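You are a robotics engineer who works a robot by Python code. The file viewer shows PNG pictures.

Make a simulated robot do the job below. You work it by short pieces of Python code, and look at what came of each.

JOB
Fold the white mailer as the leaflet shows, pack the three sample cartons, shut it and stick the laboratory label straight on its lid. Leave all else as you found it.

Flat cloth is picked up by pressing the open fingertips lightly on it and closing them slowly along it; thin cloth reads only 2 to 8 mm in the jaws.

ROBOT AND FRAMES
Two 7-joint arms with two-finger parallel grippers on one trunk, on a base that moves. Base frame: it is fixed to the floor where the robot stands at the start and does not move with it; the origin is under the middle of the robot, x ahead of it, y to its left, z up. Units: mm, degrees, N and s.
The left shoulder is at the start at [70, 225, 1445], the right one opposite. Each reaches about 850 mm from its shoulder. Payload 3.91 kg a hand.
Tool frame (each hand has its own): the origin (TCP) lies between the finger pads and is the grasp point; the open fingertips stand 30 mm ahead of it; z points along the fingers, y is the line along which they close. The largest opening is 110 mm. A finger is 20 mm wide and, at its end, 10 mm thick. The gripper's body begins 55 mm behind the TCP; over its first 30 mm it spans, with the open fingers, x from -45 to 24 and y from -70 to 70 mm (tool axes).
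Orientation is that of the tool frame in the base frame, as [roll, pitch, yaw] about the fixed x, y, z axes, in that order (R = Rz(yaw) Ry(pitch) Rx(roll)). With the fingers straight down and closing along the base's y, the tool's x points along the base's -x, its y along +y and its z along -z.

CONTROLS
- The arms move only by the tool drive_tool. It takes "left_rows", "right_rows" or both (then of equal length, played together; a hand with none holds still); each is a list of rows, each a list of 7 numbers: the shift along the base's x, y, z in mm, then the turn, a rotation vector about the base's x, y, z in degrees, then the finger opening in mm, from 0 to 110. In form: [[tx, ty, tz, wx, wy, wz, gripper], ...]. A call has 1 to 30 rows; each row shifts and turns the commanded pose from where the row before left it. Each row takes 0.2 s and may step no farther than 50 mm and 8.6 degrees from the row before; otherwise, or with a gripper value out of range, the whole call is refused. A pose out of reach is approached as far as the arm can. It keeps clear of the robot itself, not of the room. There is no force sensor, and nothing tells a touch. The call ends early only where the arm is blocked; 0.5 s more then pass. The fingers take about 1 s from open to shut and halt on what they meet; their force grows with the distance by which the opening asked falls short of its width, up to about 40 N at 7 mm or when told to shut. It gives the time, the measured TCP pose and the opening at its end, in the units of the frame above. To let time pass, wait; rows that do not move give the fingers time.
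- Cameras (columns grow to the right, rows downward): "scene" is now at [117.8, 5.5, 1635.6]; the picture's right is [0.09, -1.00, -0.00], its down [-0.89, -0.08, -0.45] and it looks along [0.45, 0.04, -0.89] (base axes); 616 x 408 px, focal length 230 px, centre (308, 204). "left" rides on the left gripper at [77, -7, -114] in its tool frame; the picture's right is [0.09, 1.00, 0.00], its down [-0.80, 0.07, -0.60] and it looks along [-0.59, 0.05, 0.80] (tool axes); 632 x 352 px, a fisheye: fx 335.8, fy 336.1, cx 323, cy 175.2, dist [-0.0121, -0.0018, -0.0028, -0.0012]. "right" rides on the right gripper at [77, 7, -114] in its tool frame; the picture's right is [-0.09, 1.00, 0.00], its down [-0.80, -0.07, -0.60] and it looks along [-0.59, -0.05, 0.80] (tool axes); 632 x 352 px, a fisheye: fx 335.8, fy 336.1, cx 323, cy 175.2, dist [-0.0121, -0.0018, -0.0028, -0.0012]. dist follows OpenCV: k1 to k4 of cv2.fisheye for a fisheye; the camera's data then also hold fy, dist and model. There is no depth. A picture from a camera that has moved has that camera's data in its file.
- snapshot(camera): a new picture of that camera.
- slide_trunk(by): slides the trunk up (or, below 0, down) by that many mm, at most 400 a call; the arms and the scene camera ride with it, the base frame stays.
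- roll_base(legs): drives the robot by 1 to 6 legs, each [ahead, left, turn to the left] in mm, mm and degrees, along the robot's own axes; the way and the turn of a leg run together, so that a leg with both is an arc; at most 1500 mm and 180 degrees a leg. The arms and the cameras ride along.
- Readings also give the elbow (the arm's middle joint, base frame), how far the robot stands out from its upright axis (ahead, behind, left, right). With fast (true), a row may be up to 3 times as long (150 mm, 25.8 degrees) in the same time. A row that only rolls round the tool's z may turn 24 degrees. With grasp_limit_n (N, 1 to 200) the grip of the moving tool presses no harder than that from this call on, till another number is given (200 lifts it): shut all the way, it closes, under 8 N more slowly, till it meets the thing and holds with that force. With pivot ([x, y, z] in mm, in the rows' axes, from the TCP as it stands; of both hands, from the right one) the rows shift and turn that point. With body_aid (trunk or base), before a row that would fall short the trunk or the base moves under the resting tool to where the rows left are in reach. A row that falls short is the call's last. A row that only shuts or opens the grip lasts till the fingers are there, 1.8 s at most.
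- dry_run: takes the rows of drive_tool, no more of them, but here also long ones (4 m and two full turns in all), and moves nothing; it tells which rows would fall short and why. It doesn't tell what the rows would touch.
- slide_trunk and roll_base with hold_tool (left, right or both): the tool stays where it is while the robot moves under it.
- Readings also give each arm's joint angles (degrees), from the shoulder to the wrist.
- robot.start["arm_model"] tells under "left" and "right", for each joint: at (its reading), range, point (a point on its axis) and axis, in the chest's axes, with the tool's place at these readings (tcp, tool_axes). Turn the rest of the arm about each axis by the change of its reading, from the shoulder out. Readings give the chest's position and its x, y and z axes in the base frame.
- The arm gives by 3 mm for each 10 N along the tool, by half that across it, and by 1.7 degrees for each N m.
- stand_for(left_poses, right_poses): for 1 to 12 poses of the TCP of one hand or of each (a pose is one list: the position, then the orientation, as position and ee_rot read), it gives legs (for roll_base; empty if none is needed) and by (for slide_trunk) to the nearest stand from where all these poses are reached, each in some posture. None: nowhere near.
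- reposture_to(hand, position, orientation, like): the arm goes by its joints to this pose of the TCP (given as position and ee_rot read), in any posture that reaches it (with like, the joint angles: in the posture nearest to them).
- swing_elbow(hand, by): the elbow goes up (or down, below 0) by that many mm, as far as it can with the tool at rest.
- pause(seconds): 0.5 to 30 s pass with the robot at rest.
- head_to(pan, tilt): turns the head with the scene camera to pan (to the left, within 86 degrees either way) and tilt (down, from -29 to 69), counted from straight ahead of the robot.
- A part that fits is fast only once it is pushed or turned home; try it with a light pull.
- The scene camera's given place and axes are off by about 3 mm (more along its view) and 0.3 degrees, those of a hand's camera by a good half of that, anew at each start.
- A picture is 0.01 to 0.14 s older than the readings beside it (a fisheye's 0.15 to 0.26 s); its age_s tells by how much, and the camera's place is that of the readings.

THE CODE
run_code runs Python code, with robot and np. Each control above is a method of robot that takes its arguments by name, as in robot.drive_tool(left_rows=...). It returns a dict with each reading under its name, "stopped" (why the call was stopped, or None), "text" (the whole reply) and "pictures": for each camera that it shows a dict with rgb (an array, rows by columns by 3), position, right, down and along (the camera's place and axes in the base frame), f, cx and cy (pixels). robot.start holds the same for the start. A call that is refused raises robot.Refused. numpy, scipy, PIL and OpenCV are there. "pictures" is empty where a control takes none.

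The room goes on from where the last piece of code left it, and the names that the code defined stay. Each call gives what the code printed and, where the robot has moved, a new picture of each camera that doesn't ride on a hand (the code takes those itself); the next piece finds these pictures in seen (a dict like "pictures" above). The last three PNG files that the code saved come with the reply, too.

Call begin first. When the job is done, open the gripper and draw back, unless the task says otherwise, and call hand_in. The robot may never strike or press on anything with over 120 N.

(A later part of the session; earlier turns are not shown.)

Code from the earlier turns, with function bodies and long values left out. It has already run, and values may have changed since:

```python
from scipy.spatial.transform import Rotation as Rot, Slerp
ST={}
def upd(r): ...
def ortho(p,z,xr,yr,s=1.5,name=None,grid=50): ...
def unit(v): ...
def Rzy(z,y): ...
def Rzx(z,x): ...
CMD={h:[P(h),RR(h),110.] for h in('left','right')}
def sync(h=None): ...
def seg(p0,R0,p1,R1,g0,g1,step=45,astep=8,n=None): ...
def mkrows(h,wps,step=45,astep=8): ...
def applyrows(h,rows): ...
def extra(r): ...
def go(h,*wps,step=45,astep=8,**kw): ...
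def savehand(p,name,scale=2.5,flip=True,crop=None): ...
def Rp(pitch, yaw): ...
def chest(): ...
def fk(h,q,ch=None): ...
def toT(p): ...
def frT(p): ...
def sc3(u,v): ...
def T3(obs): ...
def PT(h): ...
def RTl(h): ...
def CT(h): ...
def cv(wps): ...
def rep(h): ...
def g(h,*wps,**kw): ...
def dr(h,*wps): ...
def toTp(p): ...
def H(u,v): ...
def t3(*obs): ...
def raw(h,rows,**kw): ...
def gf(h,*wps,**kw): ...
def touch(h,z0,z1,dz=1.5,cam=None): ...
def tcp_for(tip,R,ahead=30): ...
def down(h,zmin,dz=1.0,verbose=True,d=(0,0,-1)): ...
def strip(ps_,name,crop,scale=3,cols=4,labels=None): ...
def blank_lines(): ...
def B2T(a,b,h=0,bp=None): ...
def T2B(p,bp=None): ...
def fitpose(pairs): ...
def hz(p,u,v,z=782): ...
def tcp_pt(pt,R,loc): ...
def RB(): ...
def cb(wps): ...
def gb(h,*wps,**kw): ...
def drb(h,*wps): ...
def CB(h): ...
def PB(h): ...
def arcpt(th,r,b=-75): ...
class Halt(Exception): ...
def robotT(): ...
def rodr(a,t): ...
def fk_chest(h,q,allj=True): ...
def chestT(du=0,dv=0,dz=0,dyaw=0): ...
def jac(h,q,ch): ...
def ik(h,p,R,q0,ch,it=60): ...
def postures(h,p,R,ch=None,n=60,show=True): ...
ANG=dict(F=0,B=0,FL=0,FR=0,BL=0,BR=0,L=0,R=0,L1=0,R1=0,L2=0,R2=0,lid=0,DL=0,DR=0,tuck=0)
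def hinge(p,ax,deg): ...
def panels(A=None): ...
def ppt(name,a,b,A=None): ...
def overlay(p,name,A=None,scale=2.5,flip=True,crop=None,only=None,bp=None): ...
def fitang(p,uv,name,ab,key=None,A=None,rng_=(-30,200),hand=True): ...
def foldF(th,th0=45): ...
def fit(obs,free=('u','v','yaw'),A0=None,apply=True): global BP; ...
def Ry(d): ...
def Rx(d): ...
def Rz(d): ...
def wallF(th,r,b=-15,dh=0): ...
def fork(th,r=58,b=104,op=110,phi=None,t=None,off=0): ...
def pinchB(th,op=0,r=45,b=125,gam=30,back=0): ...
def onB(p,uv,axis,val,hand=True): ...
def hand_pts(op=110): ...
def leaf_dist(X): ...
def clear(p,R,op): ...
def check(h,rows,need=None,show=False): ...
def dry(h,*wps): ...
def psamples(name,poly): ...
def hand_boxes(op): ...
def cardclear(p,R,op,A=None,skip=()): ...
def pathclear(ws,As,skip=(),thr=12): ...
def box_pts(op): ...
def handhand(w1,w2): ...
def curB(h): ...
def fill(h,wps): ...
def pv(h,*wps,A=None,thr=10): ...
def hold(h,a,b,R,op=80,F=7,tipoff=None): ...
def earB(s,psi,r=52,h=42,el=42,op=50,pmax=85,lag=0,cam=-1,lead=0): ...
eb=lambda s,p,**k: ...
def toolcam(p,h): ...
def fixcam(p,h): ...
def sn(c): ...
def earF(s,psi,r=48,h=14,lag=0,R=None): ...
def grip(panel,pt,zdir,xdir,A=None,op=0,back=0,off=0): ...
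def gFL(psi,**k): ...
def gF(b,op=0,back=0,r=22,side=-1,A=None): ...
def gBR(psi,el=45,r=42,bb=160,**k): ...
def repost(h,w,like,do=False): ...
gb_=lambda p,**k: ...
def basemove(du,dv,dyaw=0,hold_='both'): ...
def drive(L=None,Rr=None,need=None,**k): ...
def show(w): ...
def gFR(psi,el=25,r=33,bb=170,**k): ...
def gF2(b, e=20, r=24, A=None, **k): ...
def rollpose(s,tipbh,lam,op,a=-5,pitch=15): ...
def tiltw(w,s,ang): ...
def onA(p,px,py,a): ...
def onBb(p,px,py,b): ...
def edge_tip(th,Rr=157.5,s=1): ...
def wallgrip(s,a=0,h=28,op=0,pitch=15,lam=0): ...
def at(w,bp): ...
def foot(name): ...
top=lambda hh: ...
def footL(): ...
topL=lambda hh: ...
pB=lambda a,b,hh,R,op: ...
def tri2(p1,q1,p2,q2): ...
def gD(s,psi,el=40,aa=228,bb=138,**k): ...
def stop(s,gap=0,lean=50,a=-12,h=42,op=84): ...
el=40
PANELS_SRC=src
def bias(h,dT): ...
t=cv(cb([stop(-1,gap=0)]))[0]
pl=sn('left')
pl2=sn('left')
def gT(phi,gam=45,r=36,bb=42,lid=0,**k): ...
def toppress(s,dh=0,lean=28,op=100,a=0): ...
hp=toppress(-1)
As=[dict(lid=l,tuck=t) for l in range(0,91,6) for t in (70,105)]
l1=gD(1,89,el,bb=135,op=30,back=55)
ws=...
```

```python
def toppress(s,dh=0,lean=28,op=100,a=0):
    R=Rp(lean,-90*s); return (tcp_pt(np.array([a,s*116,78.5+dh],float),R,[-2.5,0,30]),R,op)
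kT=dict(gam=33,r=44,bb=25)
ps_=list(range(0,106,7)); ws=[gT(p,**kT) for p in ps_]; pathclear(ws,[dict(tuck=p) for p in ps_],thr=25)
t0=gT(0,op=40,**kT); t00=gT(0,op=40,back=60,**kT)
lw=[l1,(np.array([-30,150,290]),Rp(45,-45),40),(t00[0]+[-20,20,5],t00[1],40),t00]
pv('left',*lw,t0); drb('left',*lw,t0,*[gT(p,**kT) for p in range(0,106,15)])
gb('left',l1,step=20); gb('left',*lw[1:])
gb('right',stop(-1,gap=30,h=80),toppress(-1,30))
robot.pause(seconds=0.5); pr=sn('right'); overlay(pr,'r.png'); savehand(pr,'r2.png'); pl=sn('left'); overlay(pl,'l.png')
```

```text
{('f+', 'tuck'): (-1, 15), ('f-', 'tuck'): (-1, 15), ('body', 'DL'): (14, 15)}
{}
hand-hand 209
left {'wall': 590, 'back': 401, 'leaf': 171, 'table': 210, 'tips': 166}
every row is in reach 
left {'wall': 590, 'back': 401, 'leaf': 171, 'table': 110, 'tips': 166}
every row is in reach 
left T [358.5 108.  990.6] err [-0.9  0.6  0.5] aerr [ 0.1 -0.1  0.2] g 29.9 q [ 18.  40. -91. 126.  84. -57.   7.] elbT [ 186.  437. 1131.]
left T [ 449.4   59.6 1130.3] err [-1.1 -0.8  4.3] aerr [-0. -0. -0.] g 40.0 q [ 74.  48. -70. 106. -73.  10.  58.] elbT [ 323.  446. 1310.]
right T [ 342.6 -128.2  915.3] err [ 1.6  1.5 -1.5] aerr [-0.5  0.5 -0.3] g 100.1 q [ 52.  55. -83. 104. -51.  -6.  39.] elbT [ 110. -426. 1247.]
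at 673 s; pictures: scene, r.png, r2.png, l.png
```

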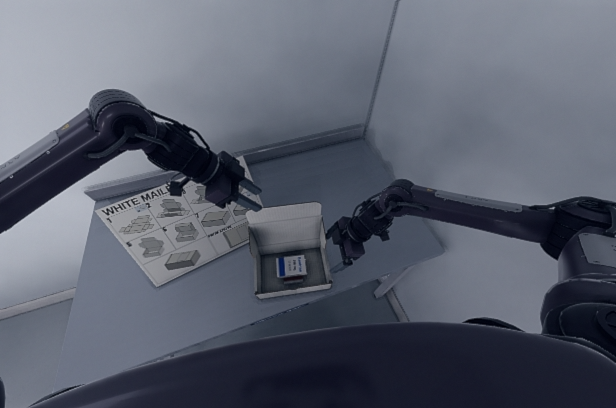

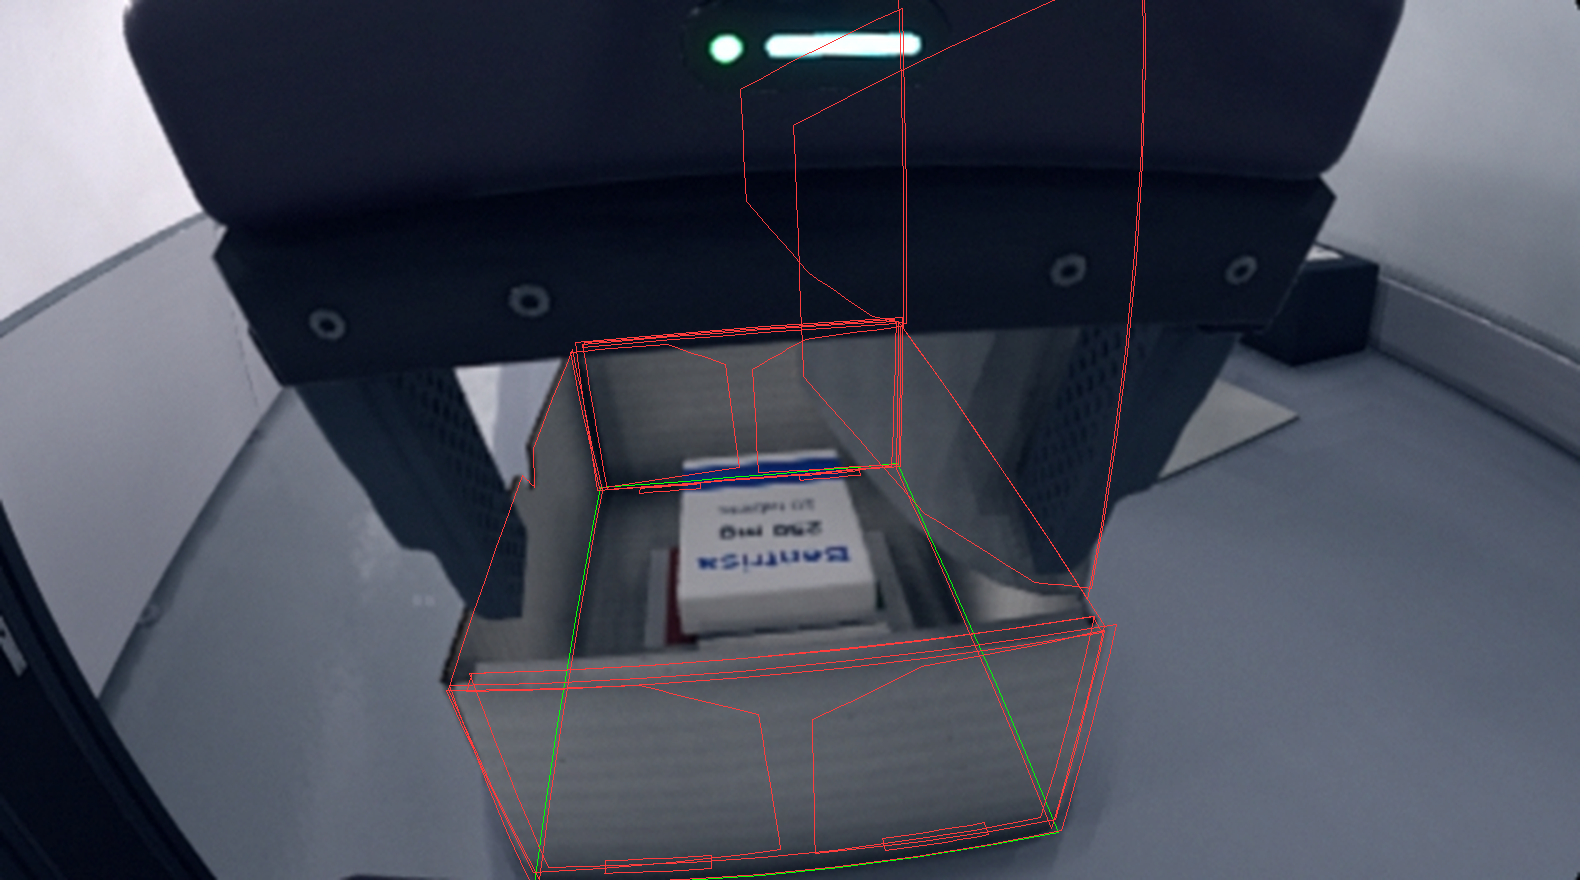

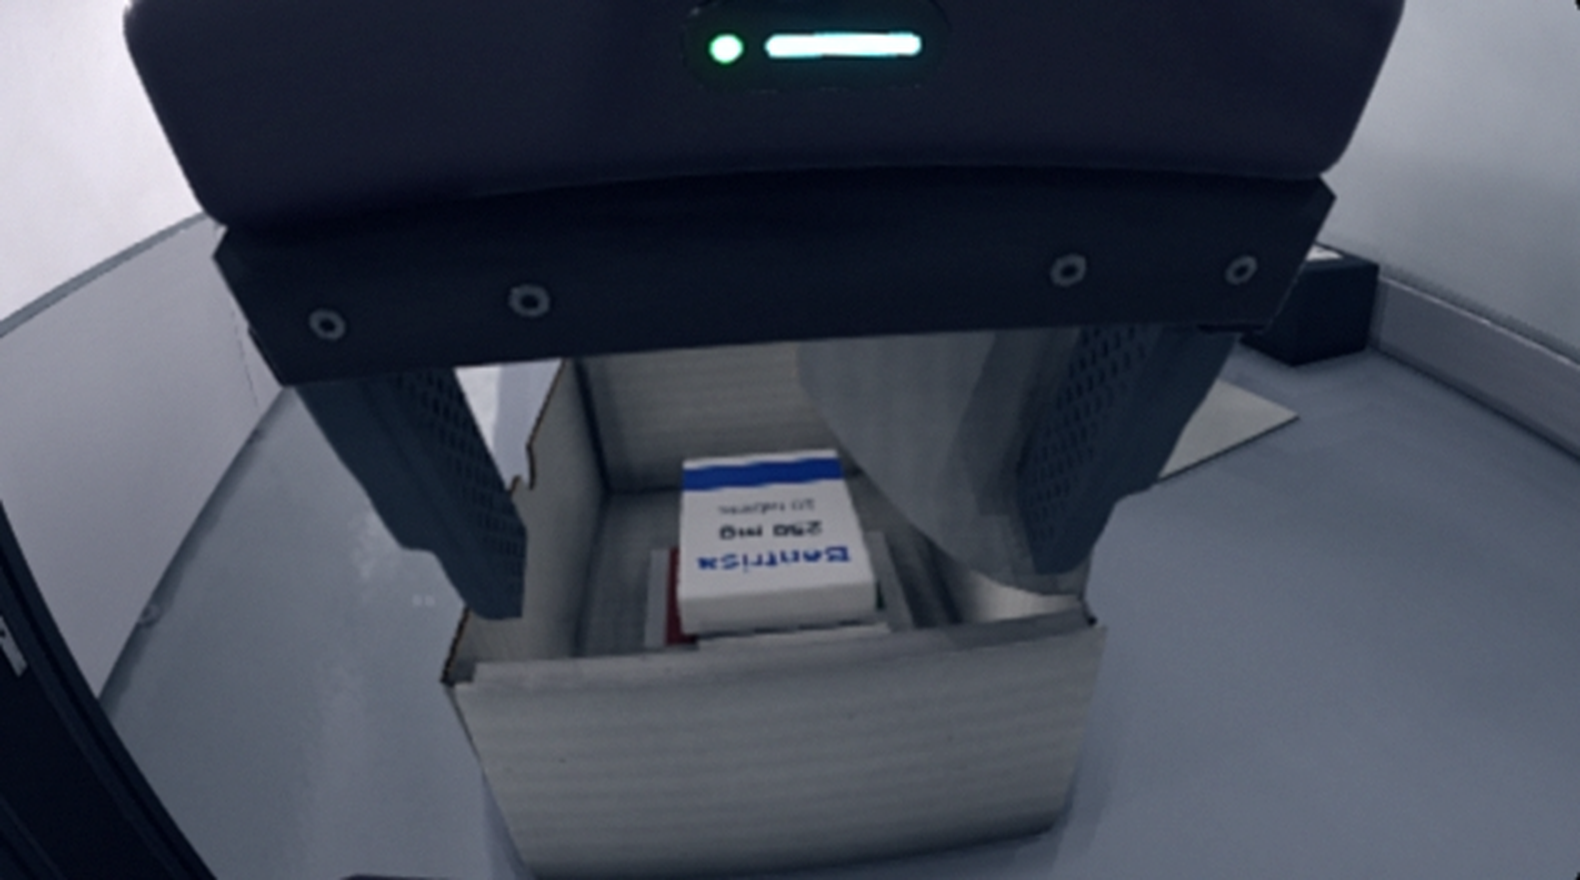

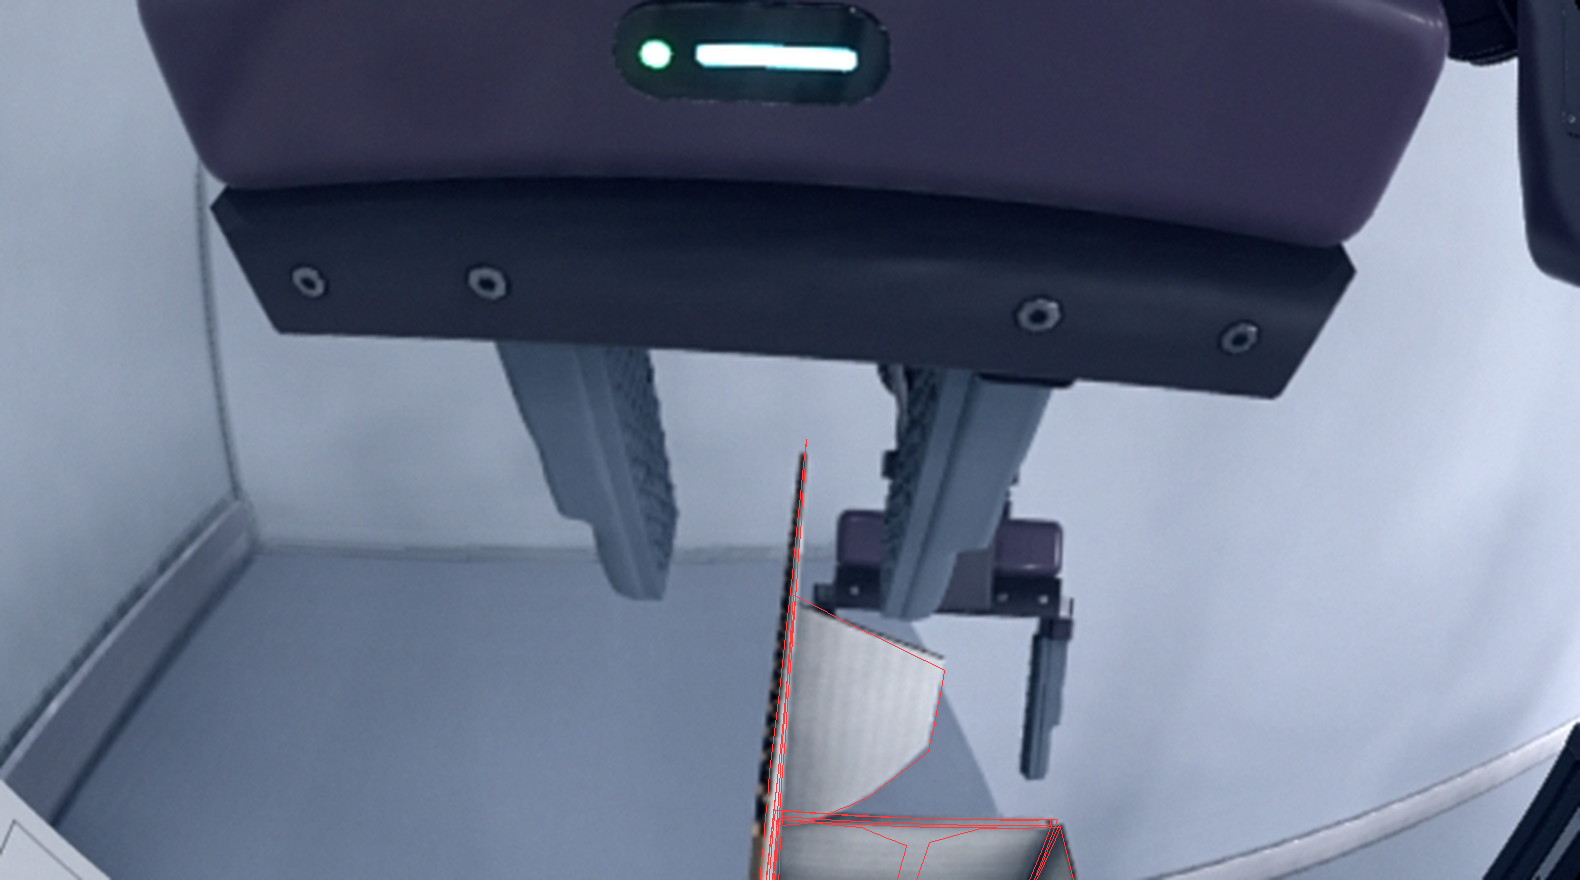

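```python
print([np.round(T2B(hz(pr,*q,783+77.5)),1) for q in [(455,688),(1105,628)]],[np.round(T2B(hz(pr,*q,783+78.5)),1) for q in [(476,663),(1083,612)]],[np.round(T2B(hz(pr,*q,780.5)),1) for q in [(1053,832),(540,878)]])
print(onBb(pl,803,452,-88),onBb(pl,768,795,88))
```

```text
Traceback (most recent call last):
  File "code178", line 1, in <module>
    print([np.round(T2B(hz(pr,*q,783+77.5)),1) for q in [(455,688),(1105,628)]],[np.round(T2B(hz(pr,*q,783+78.5)),1) for q in [(476,663),(1083,612)]],[np.round(T2B(hz(pr,*q,780.5)),1) for q in [(1053,832),(540,878)]])
                        ~~^^^^^^^^^^^^^^^^
  File "code33", line 26, in hz
    def hz(p,u,v,z=782): return onz(p,*H(u,v),z)
                                       ~^^^^^
  File "code17", line 2, in H
    def H(u,v): return l1(u,v)
                       ~~^^^^^
TypeError: 'tuple' object is not callable
at 673 s; pictures: none, as the robot has not moved
```

```python
import linecache,re
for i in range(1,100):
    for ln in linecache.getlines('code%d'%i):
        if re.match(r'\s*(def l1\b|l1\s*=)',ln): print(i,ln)
import types
names=set()
for i in range(1,180):
    for ln in linecache.getlines('code%d'%i):
        m=re.match(r'def (\w+)',ln)
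        if m: names.add(m.group(1))
print([n for n in names if not callable(globals().get(n))])
```

```text
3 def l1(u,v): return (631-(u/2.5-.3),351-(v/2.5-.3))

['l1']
at 673 s; pictures: none, as the robot has not moved
```

```python
def l1(u,v): return (631-(u/2.5-.3),351-(v/2.5-.3))
def H(u,v): return (631-(u/2.5-.3),351-(v/2.5-.3))
print([np.round(T2B(hz(pr,*q,783+77.5)),1) for q in [(455,688),(1105,628)]],[np.round(T2B(hz(pr,*q,783+78.5)),1) for q in [(476,663),(1083,612)]],[np.round(T2B(hz(pr,*q,780.5)),1) for q in [(1053,832),(540,878)]])
print(onBb(pl,803,452,-88),onBb(pl,768,795,88))
```

```text
[array([ -74.1, -116. ,   77.5]), array([  72.3, -115.8,   77.5])] [array([ -70.3, -108.7,   78.5]), array([  68.8, -110.1,   78.5])] [array([  74.2, -113.6,   -2.5]), array([ -73.7, -111.5,   -2.5])]
[ 74.3 -88.  287.7] [ 73.4  88.  289.4]
at 673 s; pictures: none, as the robot has not moved
```

```python
savehand(pl2,'l.png')
print('tuck crease',onA(pl2,1478,333,73),onA(pl2,1350,309,73),'lid crease',onA(pl2,1400,797,73),onA(pl2,1100,832,73),onA(pl2,900,838,73))
print('tuck corner',onA(pl2,1435,103,73),'flap top',onA(pl2,1484,358,73))
```

```text
tuck crease [ 73.  -98.9 219.1] [ 73.  -45.  218.9] lid crease [ 73.  -96.3  76.6] [73.  11.8 76.2] [73.  66.2 75. ]
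tuck corner [ 73.  -84.7 287. ] flap top [  73.  -102.1  212.1]
at 673 s; pictures: l.png
```

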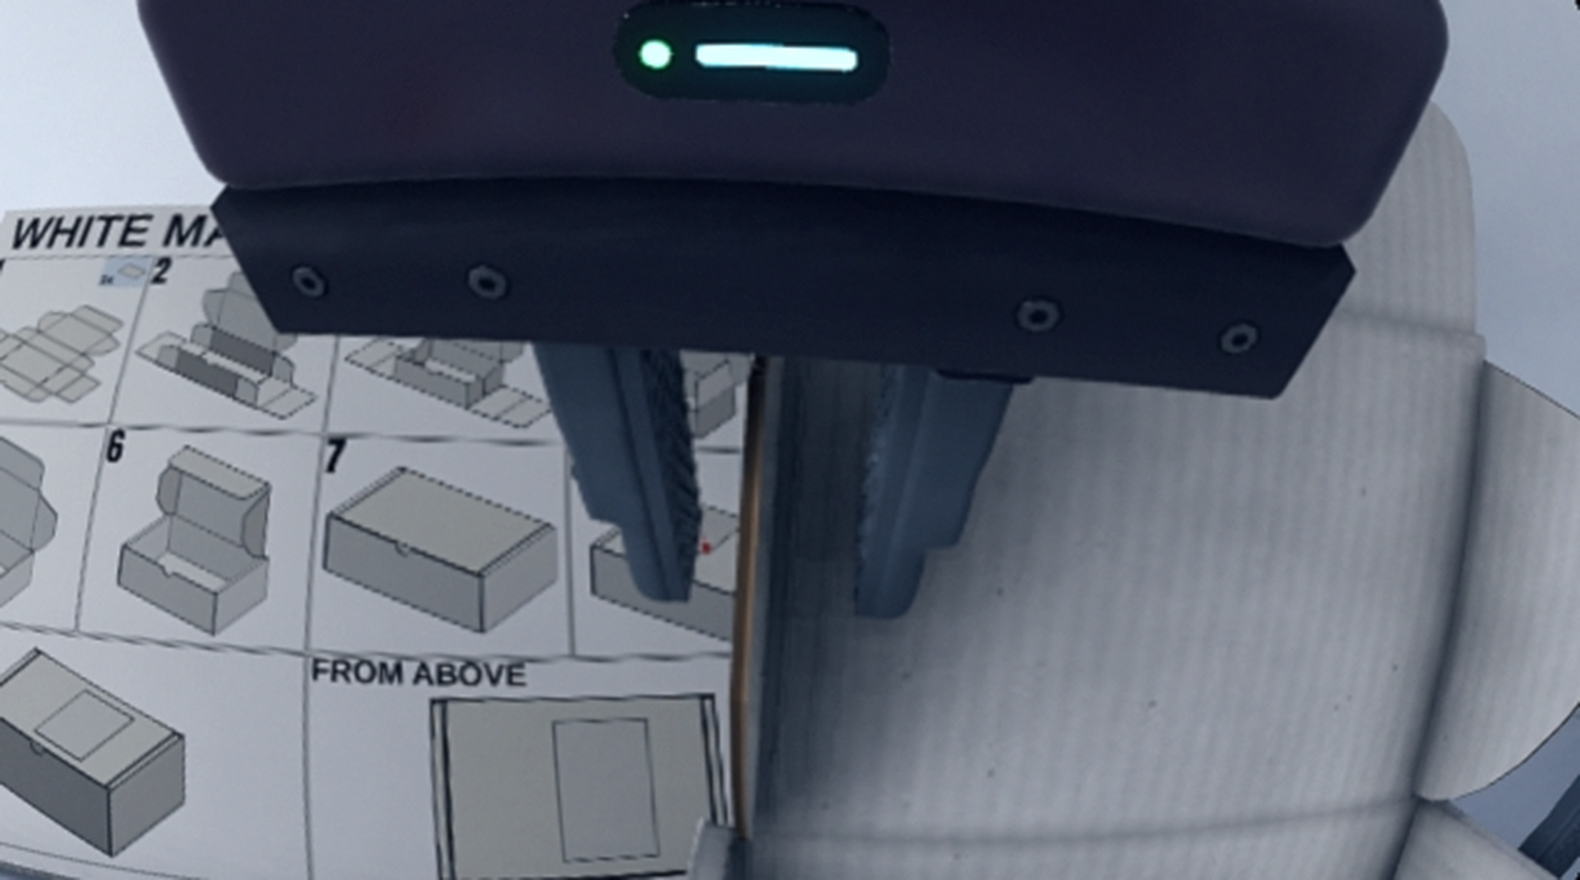

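```python
src=PANELS_SRC.replace("(299,-102.5),(299,102.5)","(295,-102.5),(295,102.5)").replace("hinge([299,0,h]","hinge([295,0,h]").replace("[(299,-100),(356,-100),(369,-86),(369,86),(356,100),(299,100)]","[(295,-100),(351,-100),(364.5,-86),(364.5,86),(351,100),(295,100)]").replace("(294,s*102.5)","(288,s*102.5)").replace("(261,s*171)","(260,s*171)")
PANELS_SRC=src; exec(src); BP=[363.3,0.8,-10]
def gT(phi,gam=33,r=42,bb=25,lid=0,**k):
    e=np.radians(gam); return grip('tuck',(295+r,bb),[-np.cos(e),-np.sin(e),0],[-np.sin(e),np.cos(e),0],dict(tuck=phi,lid=lid),**k)
gb('right',toppress(-1,8),step=10)
for dh in (3,0,-3,-6): gb('right',toppress(-1,dh),step=1.5)
gb('left',gT(0,op=40),step=20)
robot.pause(seconds=0.5); pr=sn('right'); overlay(pr,'r.png'); pl=sn('left'); overlay(pl,'l.png')
```

```text
right T [ 341.1 -129.3  895.7] err [0.8 0.2 0.9] aerr [-0.4  0.5 -0.1] g 100.1 q [ 50.  53. -84. 101. -49.  -6.  36.] elbT [ 112. -418. 1239.]
right T [ 340.2 -128.7  890.6] err [-0.1  0.8  0.8] aerr [-0.4  0.5 -0.1] g 100.1 q [ 50.  53. -84. 101. -49.  -6.  36.] elbT [ 114. -417. 1236.]
right T [ 340.3 -129.   888.3] err [0.  0.5 1.5] aerr [-0.4  0.5 -0.1] g 100.1 q [ 50.  53. -84. 100. -48.  -6.  35.] elbT [ 116. -417. 1233.]
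right T [ 340.9 -128.9  885.5] err [0.5 0.6 1.7] aerr [-0.4  0.5 -0.1] g 100.1 q [ 49.  52. -85. 100. -48.  -6.  35.] elbT [ 115. -417. 1235.]
right T [ 340.8 -128.8  885.2] err [0.5 0.7 4.4] aerr [-0.3  0.2 -0.2] g 100.1 q [ 49.  52. -85. 100. -48.  -6.  35.] elbT [ 113. -417. 1232.]
left T [ 443.5   28.3 1071.1] err [-0.6 -0.3  1.4] aerr [ 0.2  0.  -0.1] g 40.0 q [ 69.  43. -74. 102. -67.   3.  55.] elbT [ 329.  424. 1279.]
at 680 s; pictures: scene, r.png, l.png
```

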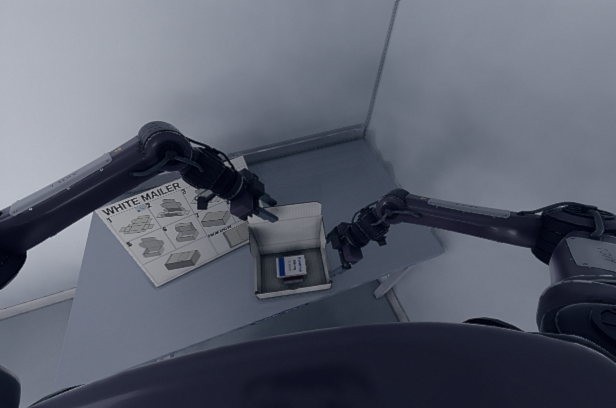

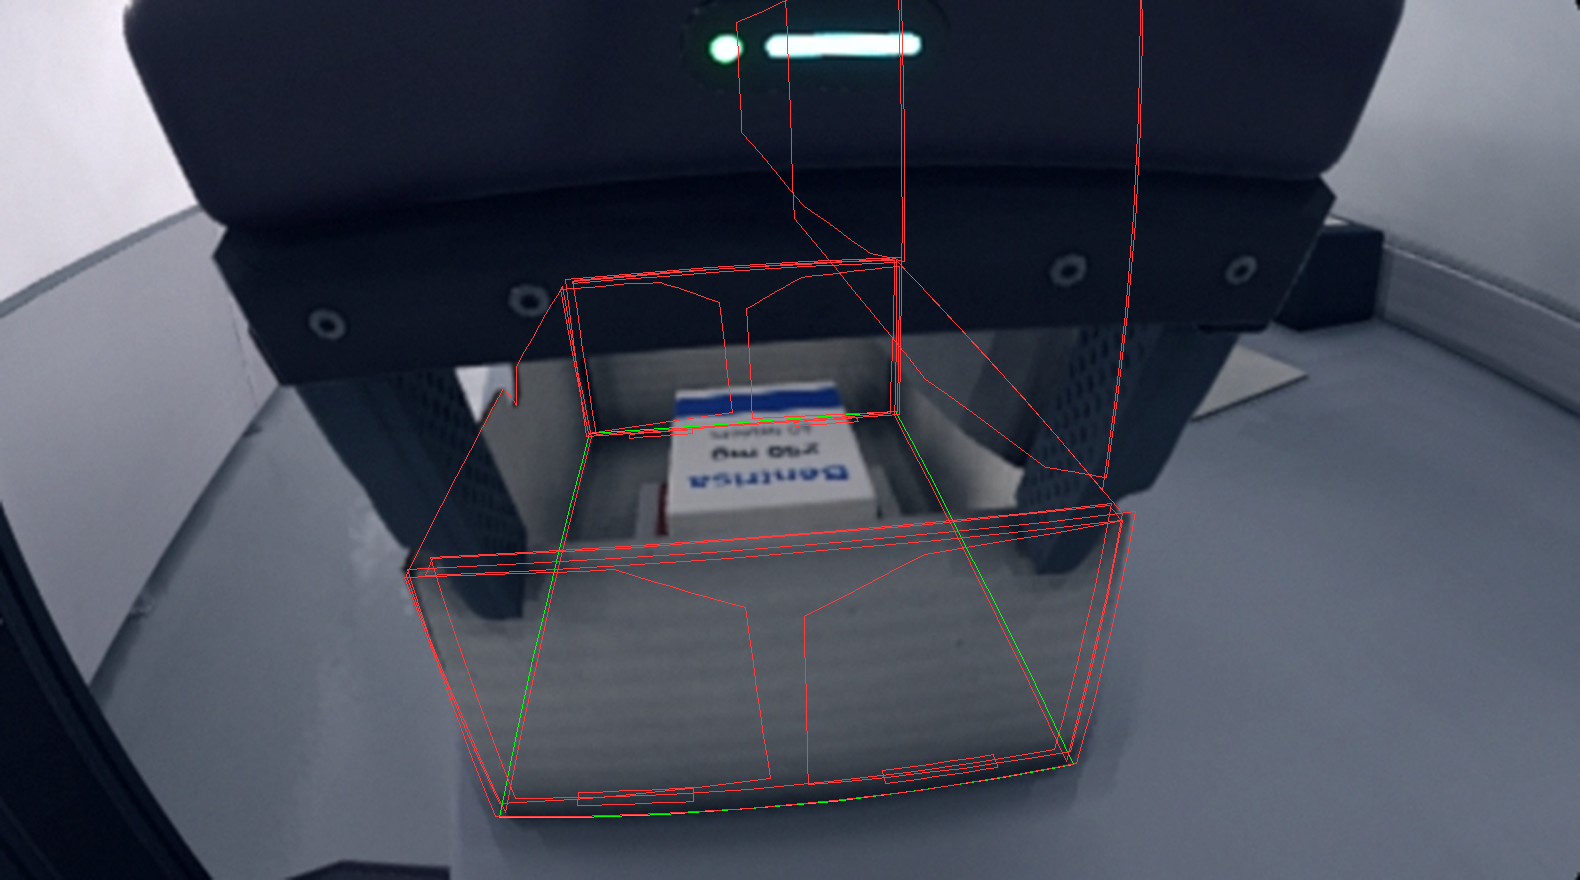

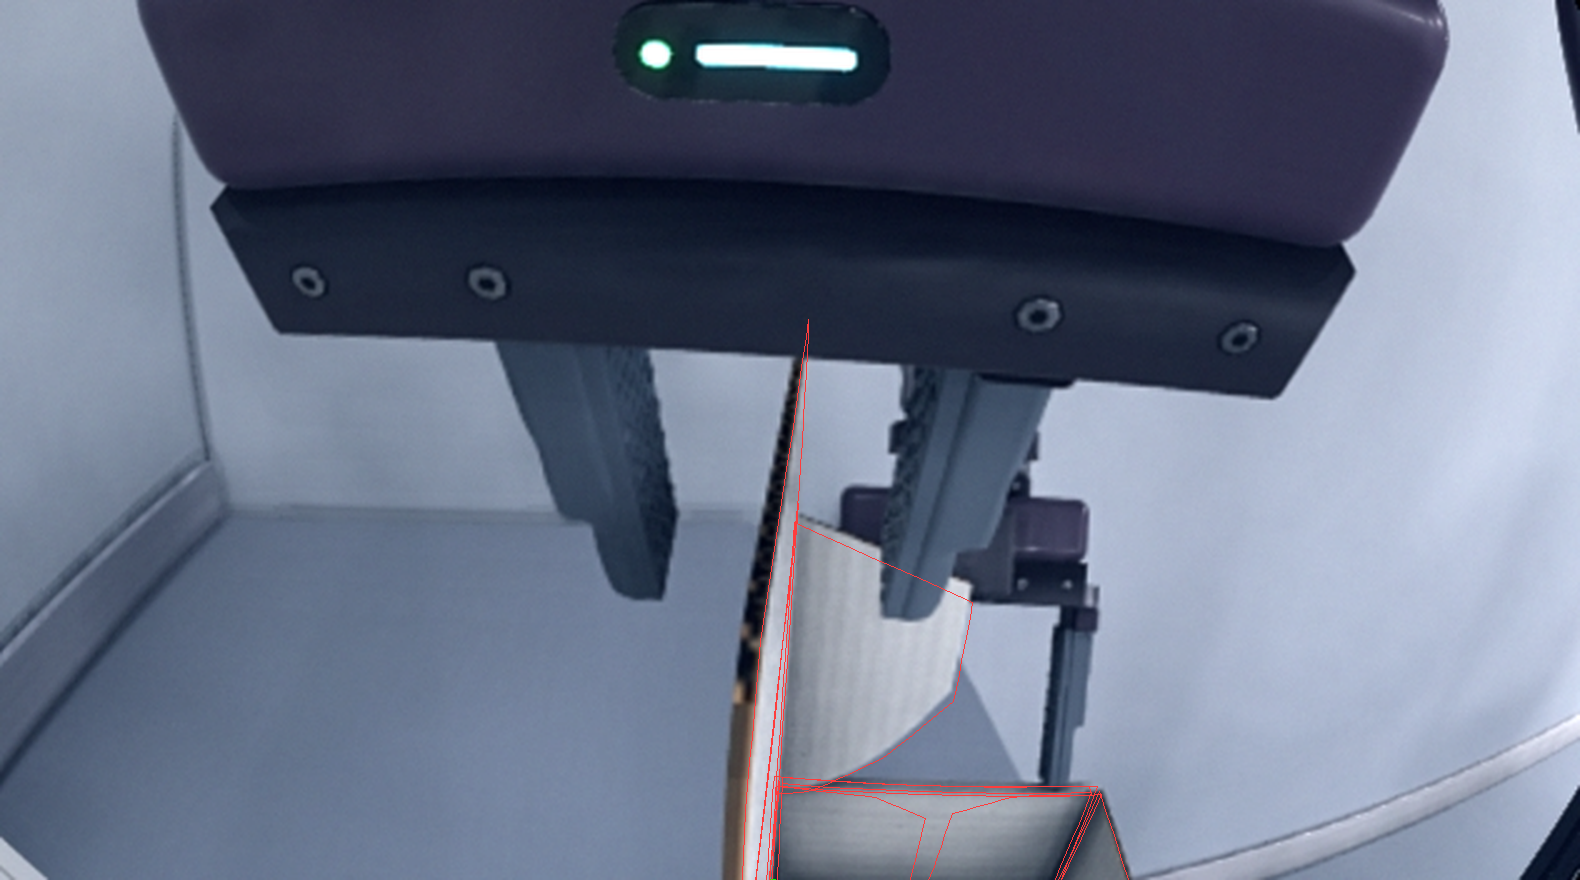

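```python
gb('right',toppress(-1,-9.5),step=1.5)
gb('left',gT(0,op=0))
gb('left',*[gT(p) for p in range(6,55,6)],step=20); rep('right')
robot.pause(seconds=0.5); pr=sn('right'); overlay(pr,'r.png',dict(tuck=54)); pl=sn('left'); overlay(pl,'l.png',dict(tuck=54))
drb('left',*[gT(p) for p in range(60,101,5)])
```

```text
right T [ 340.8 -128.6  885. ] err [0.5 0.9 7.7] aerr [ 0.1  0.1 -0.2] g 100.0 q [ 49.  52. -85.  99. -47.  -5.  34.] elbT [ 113. -417. 1232.]
left T [ 443.9   28.7 1073.3] err [-0.2  0.2  3.6] aerr [-0.  -0.   0.1] g 2.2 q [ 69.  43. -74. 102. -67.   4.  55.] elbT [ 329.  424. 1279.]
left T [ 389.    39.5 1044.3] err [-1.6  1.6  2.1] aerr [-0.1  0.5 -0.2] g 1.9 q [ 41.  61. -91. 130.  13. -35. -14.] elbT [ 232.  505. 1239.]
right T [ 340.2 -128.5  884.2] err [-0.1  1.   6.9] aerr [ 0.1 -0.  -0.2] g 100.0 q [ 49.  52. -85.  99. -47.  -5.  34.] elbT [ 117. -416. 1234.]
left {'wall': 602, 'back': 519, 'leaf': 195, 'table': 122, 'tips': 189}
every row is in reach
at 684 s; pictures: scene, r.png, l.png
```

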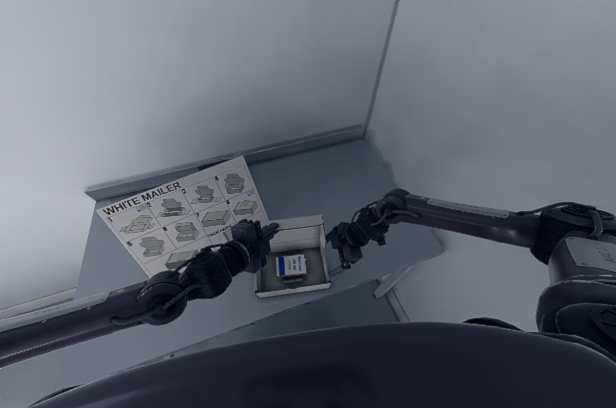

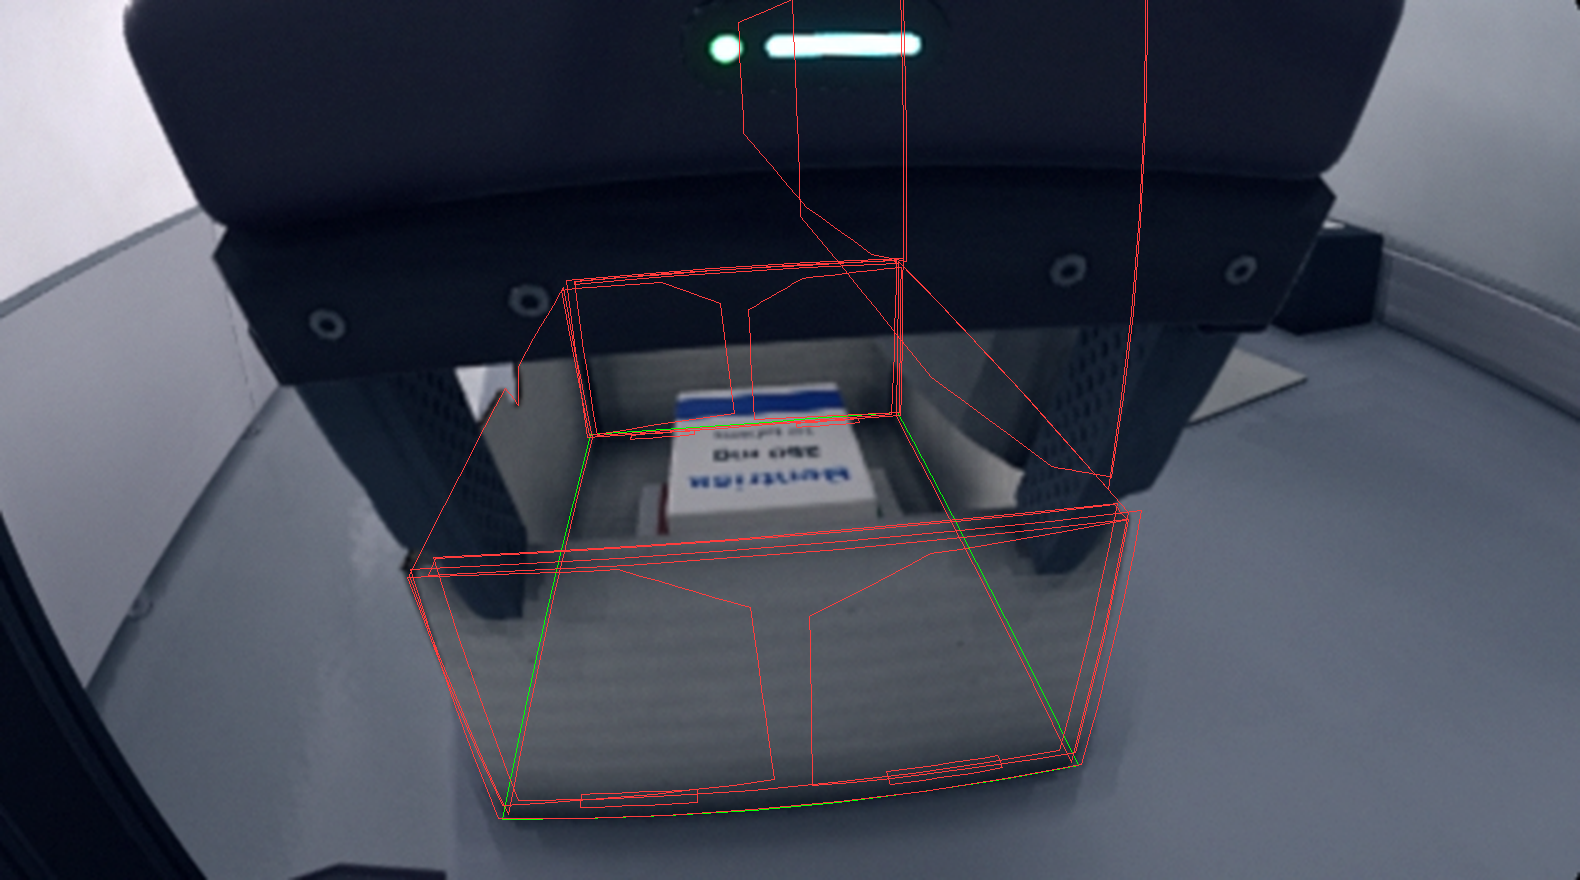

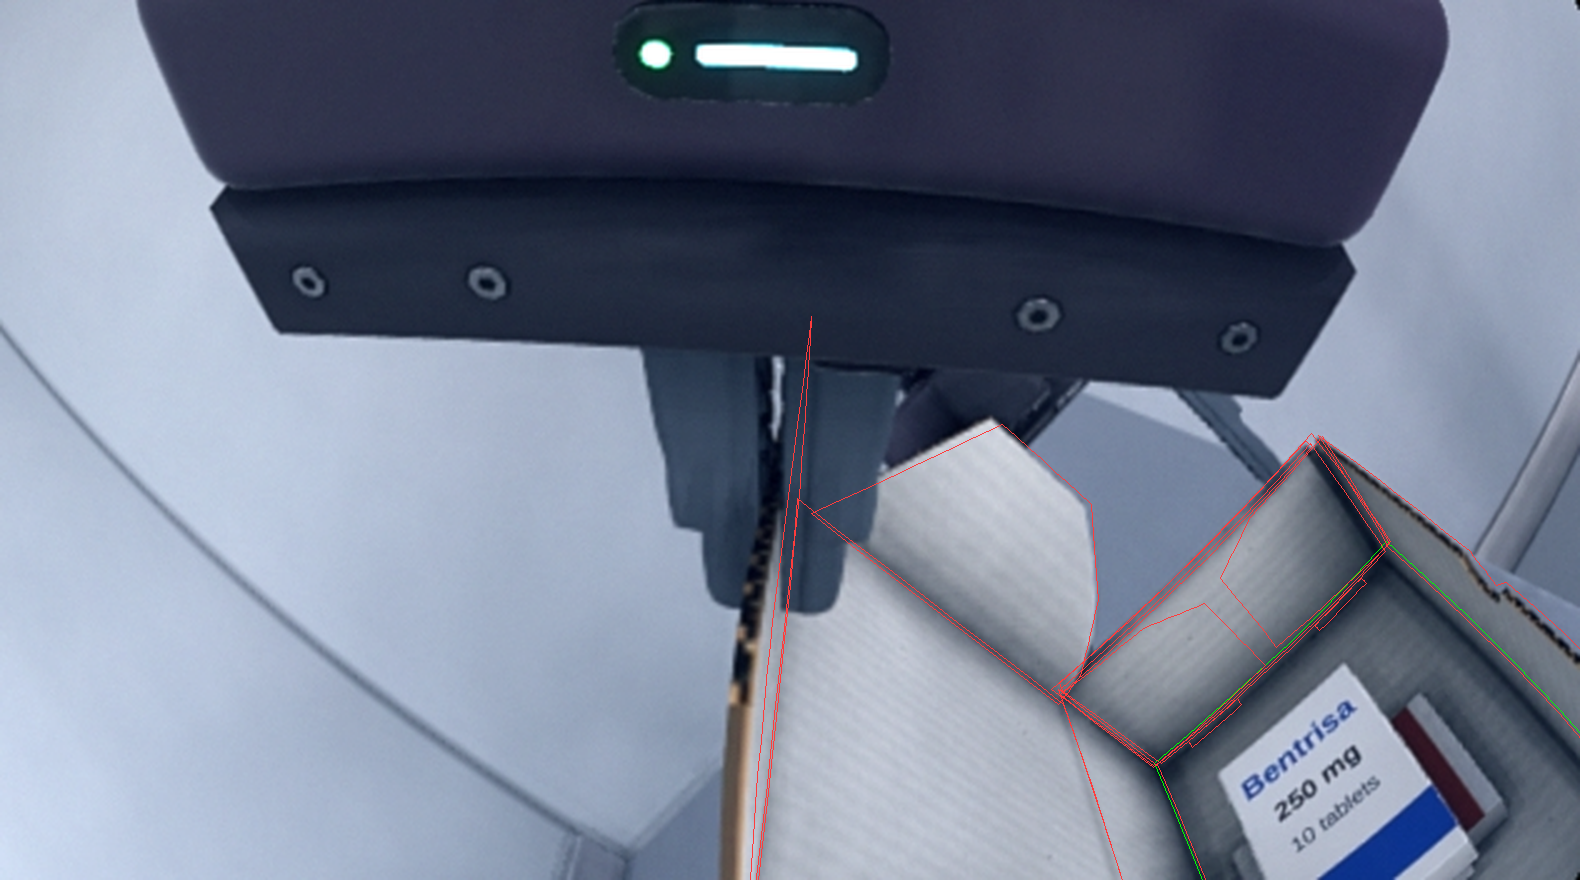

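```python
def gT2(p,**k):
    w=gT(p,**k); return (w[0]+[0,0,-2*min(1,p/80)],w[1],w[2])
gb('left',*[gT2(p) for p in range(60,101,5)],step=20); rep('right')
pl=sn('left'); overlay(pl,'l.png',dict(tuck=100))
gb('left',*[gT2(p) for p in range(94,63,-6)],gT2(63),gT2(63,op=30),step=20)
robot.pause(seconds=0.7); pl2=sn('left'); overlay(pl2,'l2.png',dict(tuck=63))
```

```text
left T [375.8  41.5 992.2] err [-2.9  1.4  3.1] aerr [ 0.1 -0.2 -0.4] g 1.9 q [  23.   41. -101.   98.   66.   10.  -56.] elbT [ 202.  442. 1139.]
right T [ 340.3 -128.4  884.1] err [-0.1  1.   6.8] aerr [ 0.1 -0.1 -0.2] g 100.0 q [ 49.  52. -84.  99. -47.  -5.  34.] elbT [ 114. -419. 1230.]
left T [ 381.8   37.9 1033.6] err [-3.2 -1.   1.9] aerr [-0.1 -0.2 -0.1] g 30.1 q [ 35.  58. -96. 128.  34. -28. -34.] elbT [ 224.  500. 1214.]
at 689 s; pictures: scene, l.png, l2.png
```

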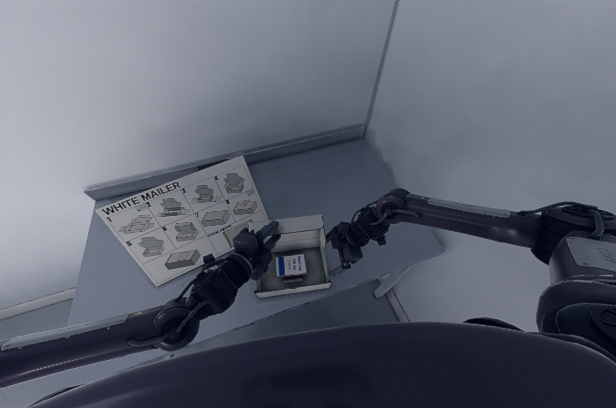

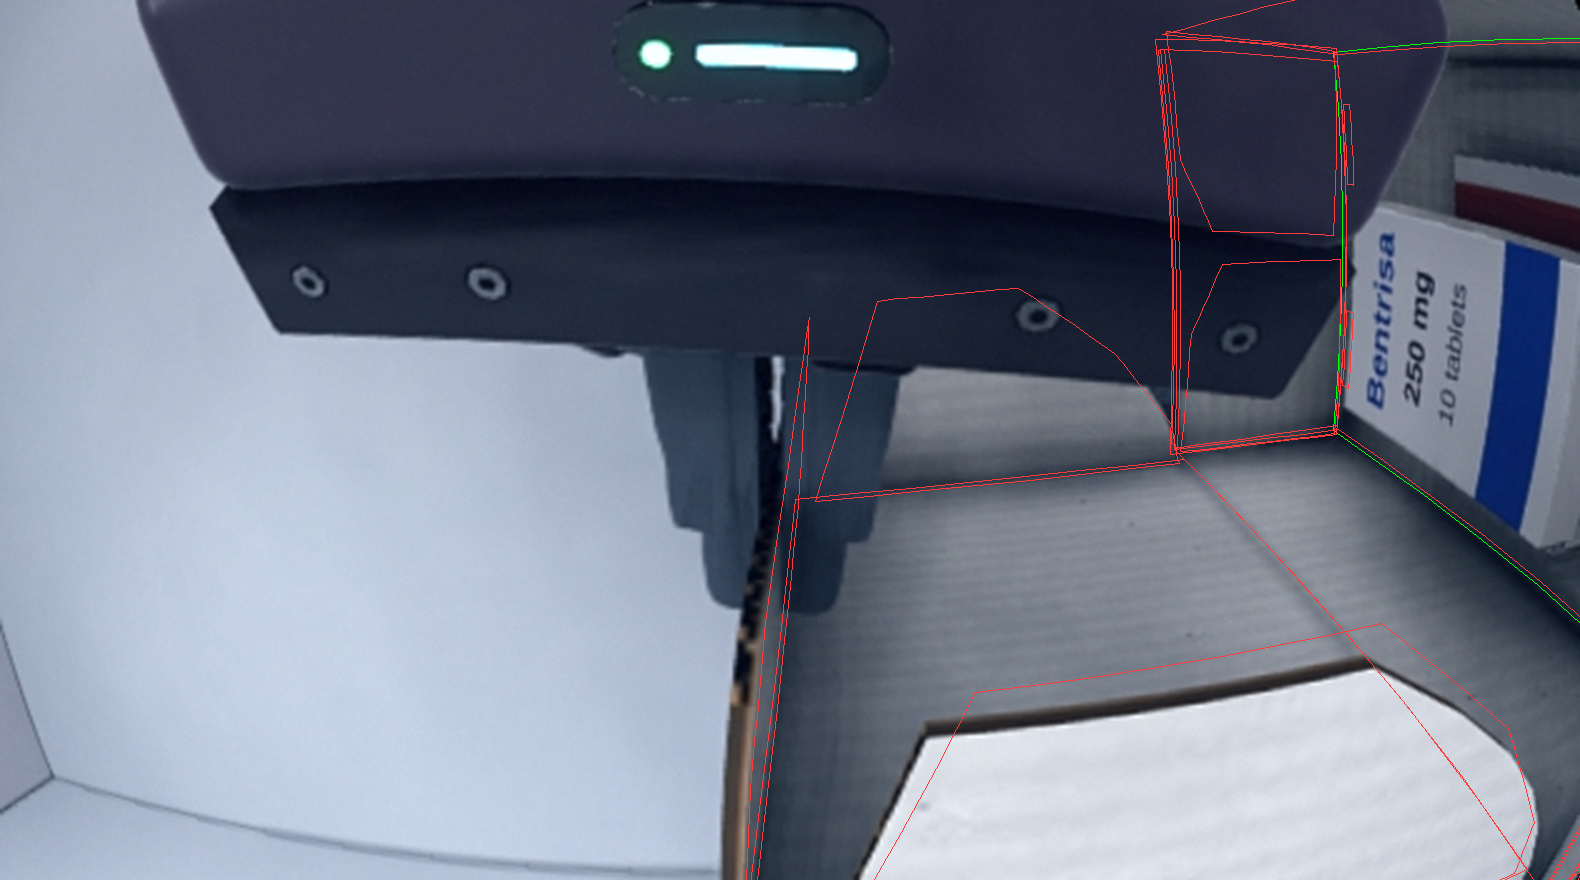

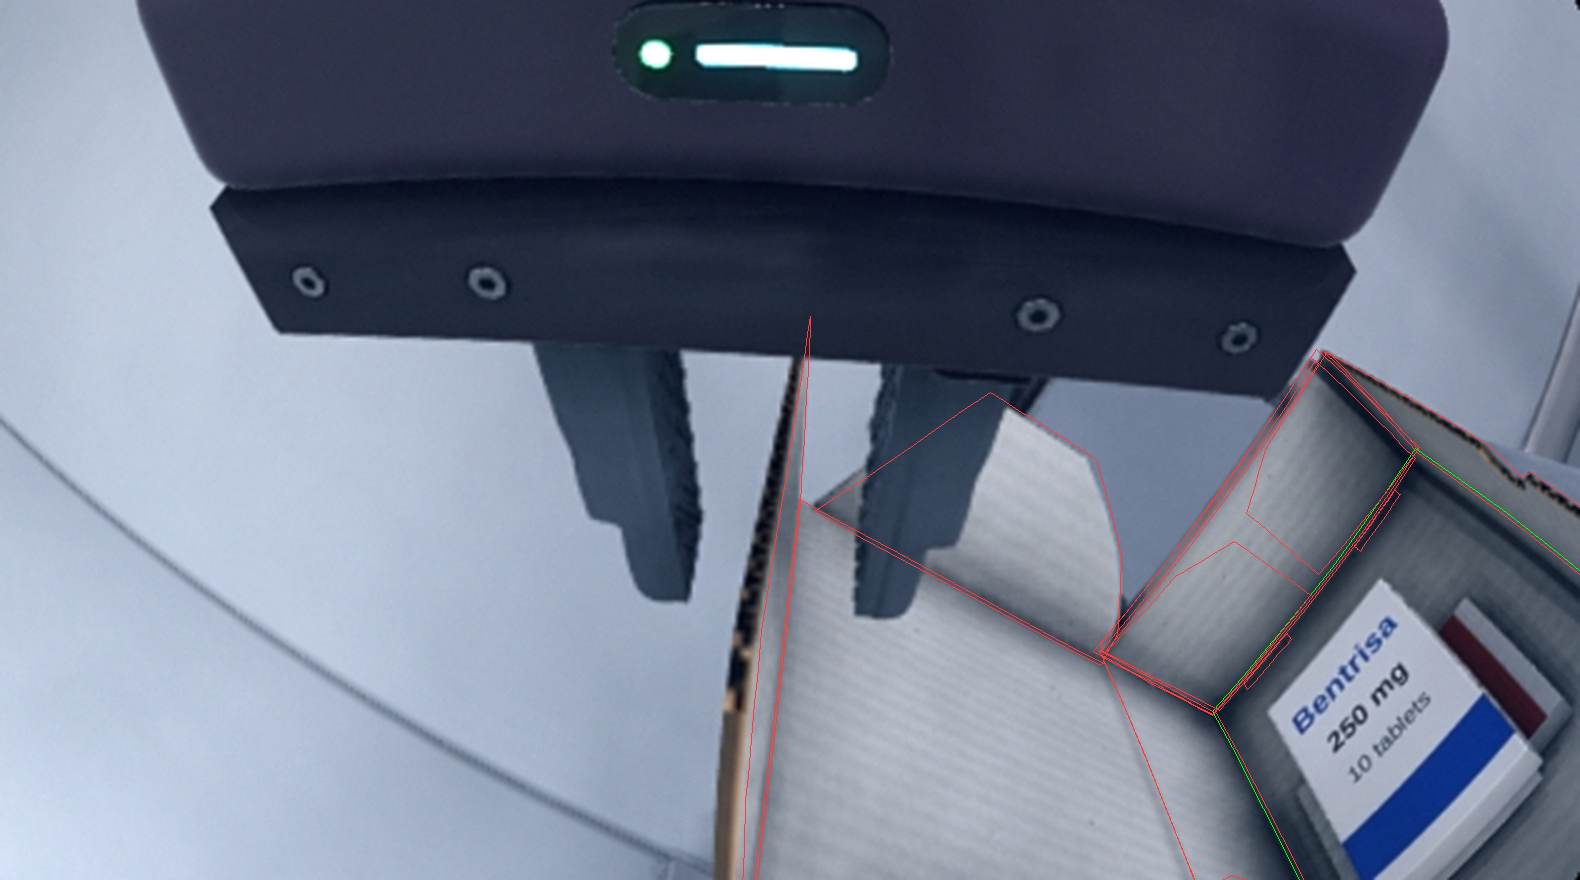

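```python
ANG['tuck']=62
HH=np.array([74.3,76.0]); LL=143.5
def lidgeo(al,ph):
    a=np.radians(al); t=np.radians(al+ph); C=HH+LL*np.array([-np.sin(a),np.cos(a)])
    return C,np.array([-np.sin(t),np.cos(t)]),np.array([np.cos(t),np.sin(t)])
def Rsh(p,lean=22): return Rot.from_euler('y',-p,degrees=True)*Rp(lean,-90)
def shut(al,ph,p,op,r=40,gap=0,b=42):
    C,dd,n=lidgeo(al,ph); sup=max(0,8*np.cos(np.radians(al+ph-p)))
    P=C+r*dd+(1.3+sup+gap)*n; R=Rsh(p)
    return (tcp_pt(np.array([P[0],b,P[1]]),R,[8.5,-op/2,30]),R,op)
SH=[(0,62,0),(5,65,2),(10,68,4),(15,72,7),(20,75,10),(25,79,12),(30,83,15),(35,87,17),(40,91,20),(45,96,22),(50,100,25),(55,103,27),(59,104,29),(63,104,30),(67,103,30),(70,101,30)]
ws=[shut(*s,70) for s in SH]; As=[dict(lid=s[0],tuck=s[1]) for s in SH]
pathclear(ws,As,thr=25); print([round(handhand(w,curB('right'))) for w in ws])
s0=shut(0,62,0,70,gap=30)
lw=[gT2(63,op=30,back=50),(np.array([-30,90,300]),Rp(45,-55),50),(s0[0]+[0,0,15],s0[1],70),s0]
pv('left',*lw); drb('left',*lw,*ws[::2],ws[-1])
print('left flap',onA(pl,926,730,4.8),onA(pl,1370,662,4.8))
```

```text
{('f-', 'tuck'): (0, 8), ('f+', 'lid'): (12, 15), ('f-', 'F'): (5, 15), ('f-', 'lid'): (22, 15)}
[164, 161, 157, 153, 149, 146, 144, 143, 144, 142, 142, 142, 141, 139, 137, 136]
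{}
hand-hand 153
left {'wall': 588, 'back': 394, 'leaf': 166, 'table': 214, 'tips': 226}
every row is in reach 
left {'wall': 588, 'back': 394, 'leaf': 164, 'table': 152, 'tips': 84}
every row is in reach 
left flap [  4.8 109.2 189.8] [  4.8 110.1 143.9]
at 689 s; pictures: scene
```

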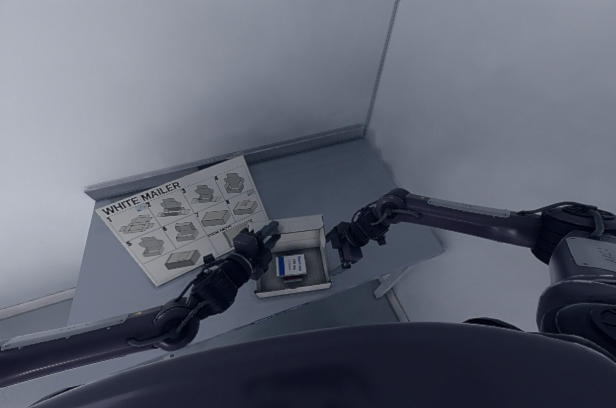

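```python
vw=(np.array([-45,112,185]),Rp(40,0),70)
pv('left',lw[0],vw)
gb('left',lw[0],step=20); gb('left',vw)
robot.pause(seconds=0.7); pl=sn('left'); savehand(pl,'l.png'); overlay(pl,'l2.png'); print(T2B(pl['position']))
```

```text
{('f+', 'tuck'): (-4, 6)}
hand-hand 153
left {'wall': 617, 'back': 530, 'leaf': 200, 'table': 205, 'tips': 159}
every row is in reach 
left T [ 352.4   70.3 1054. ] err [-0.6 -1.9  3.3] aerr [-0.3 -0.3 -0. ] g 30.1 q [ 32.  66. -98. 136.  38. -26. -39.] elbT [ 201.  527. 1242.]
left T [335.5 116.4 969.2] err [-2.9 -2.5  1.2] aerr [ 0.2 -0.1  0.2] g 69.8 q [ -3.  36. -68. 128.  74. -60.  -1.] elbT [ 103.  434. 1102.]
[-177.   104.8  224. ]
at 695 s; pictures: scene, l.png, l2.png
```

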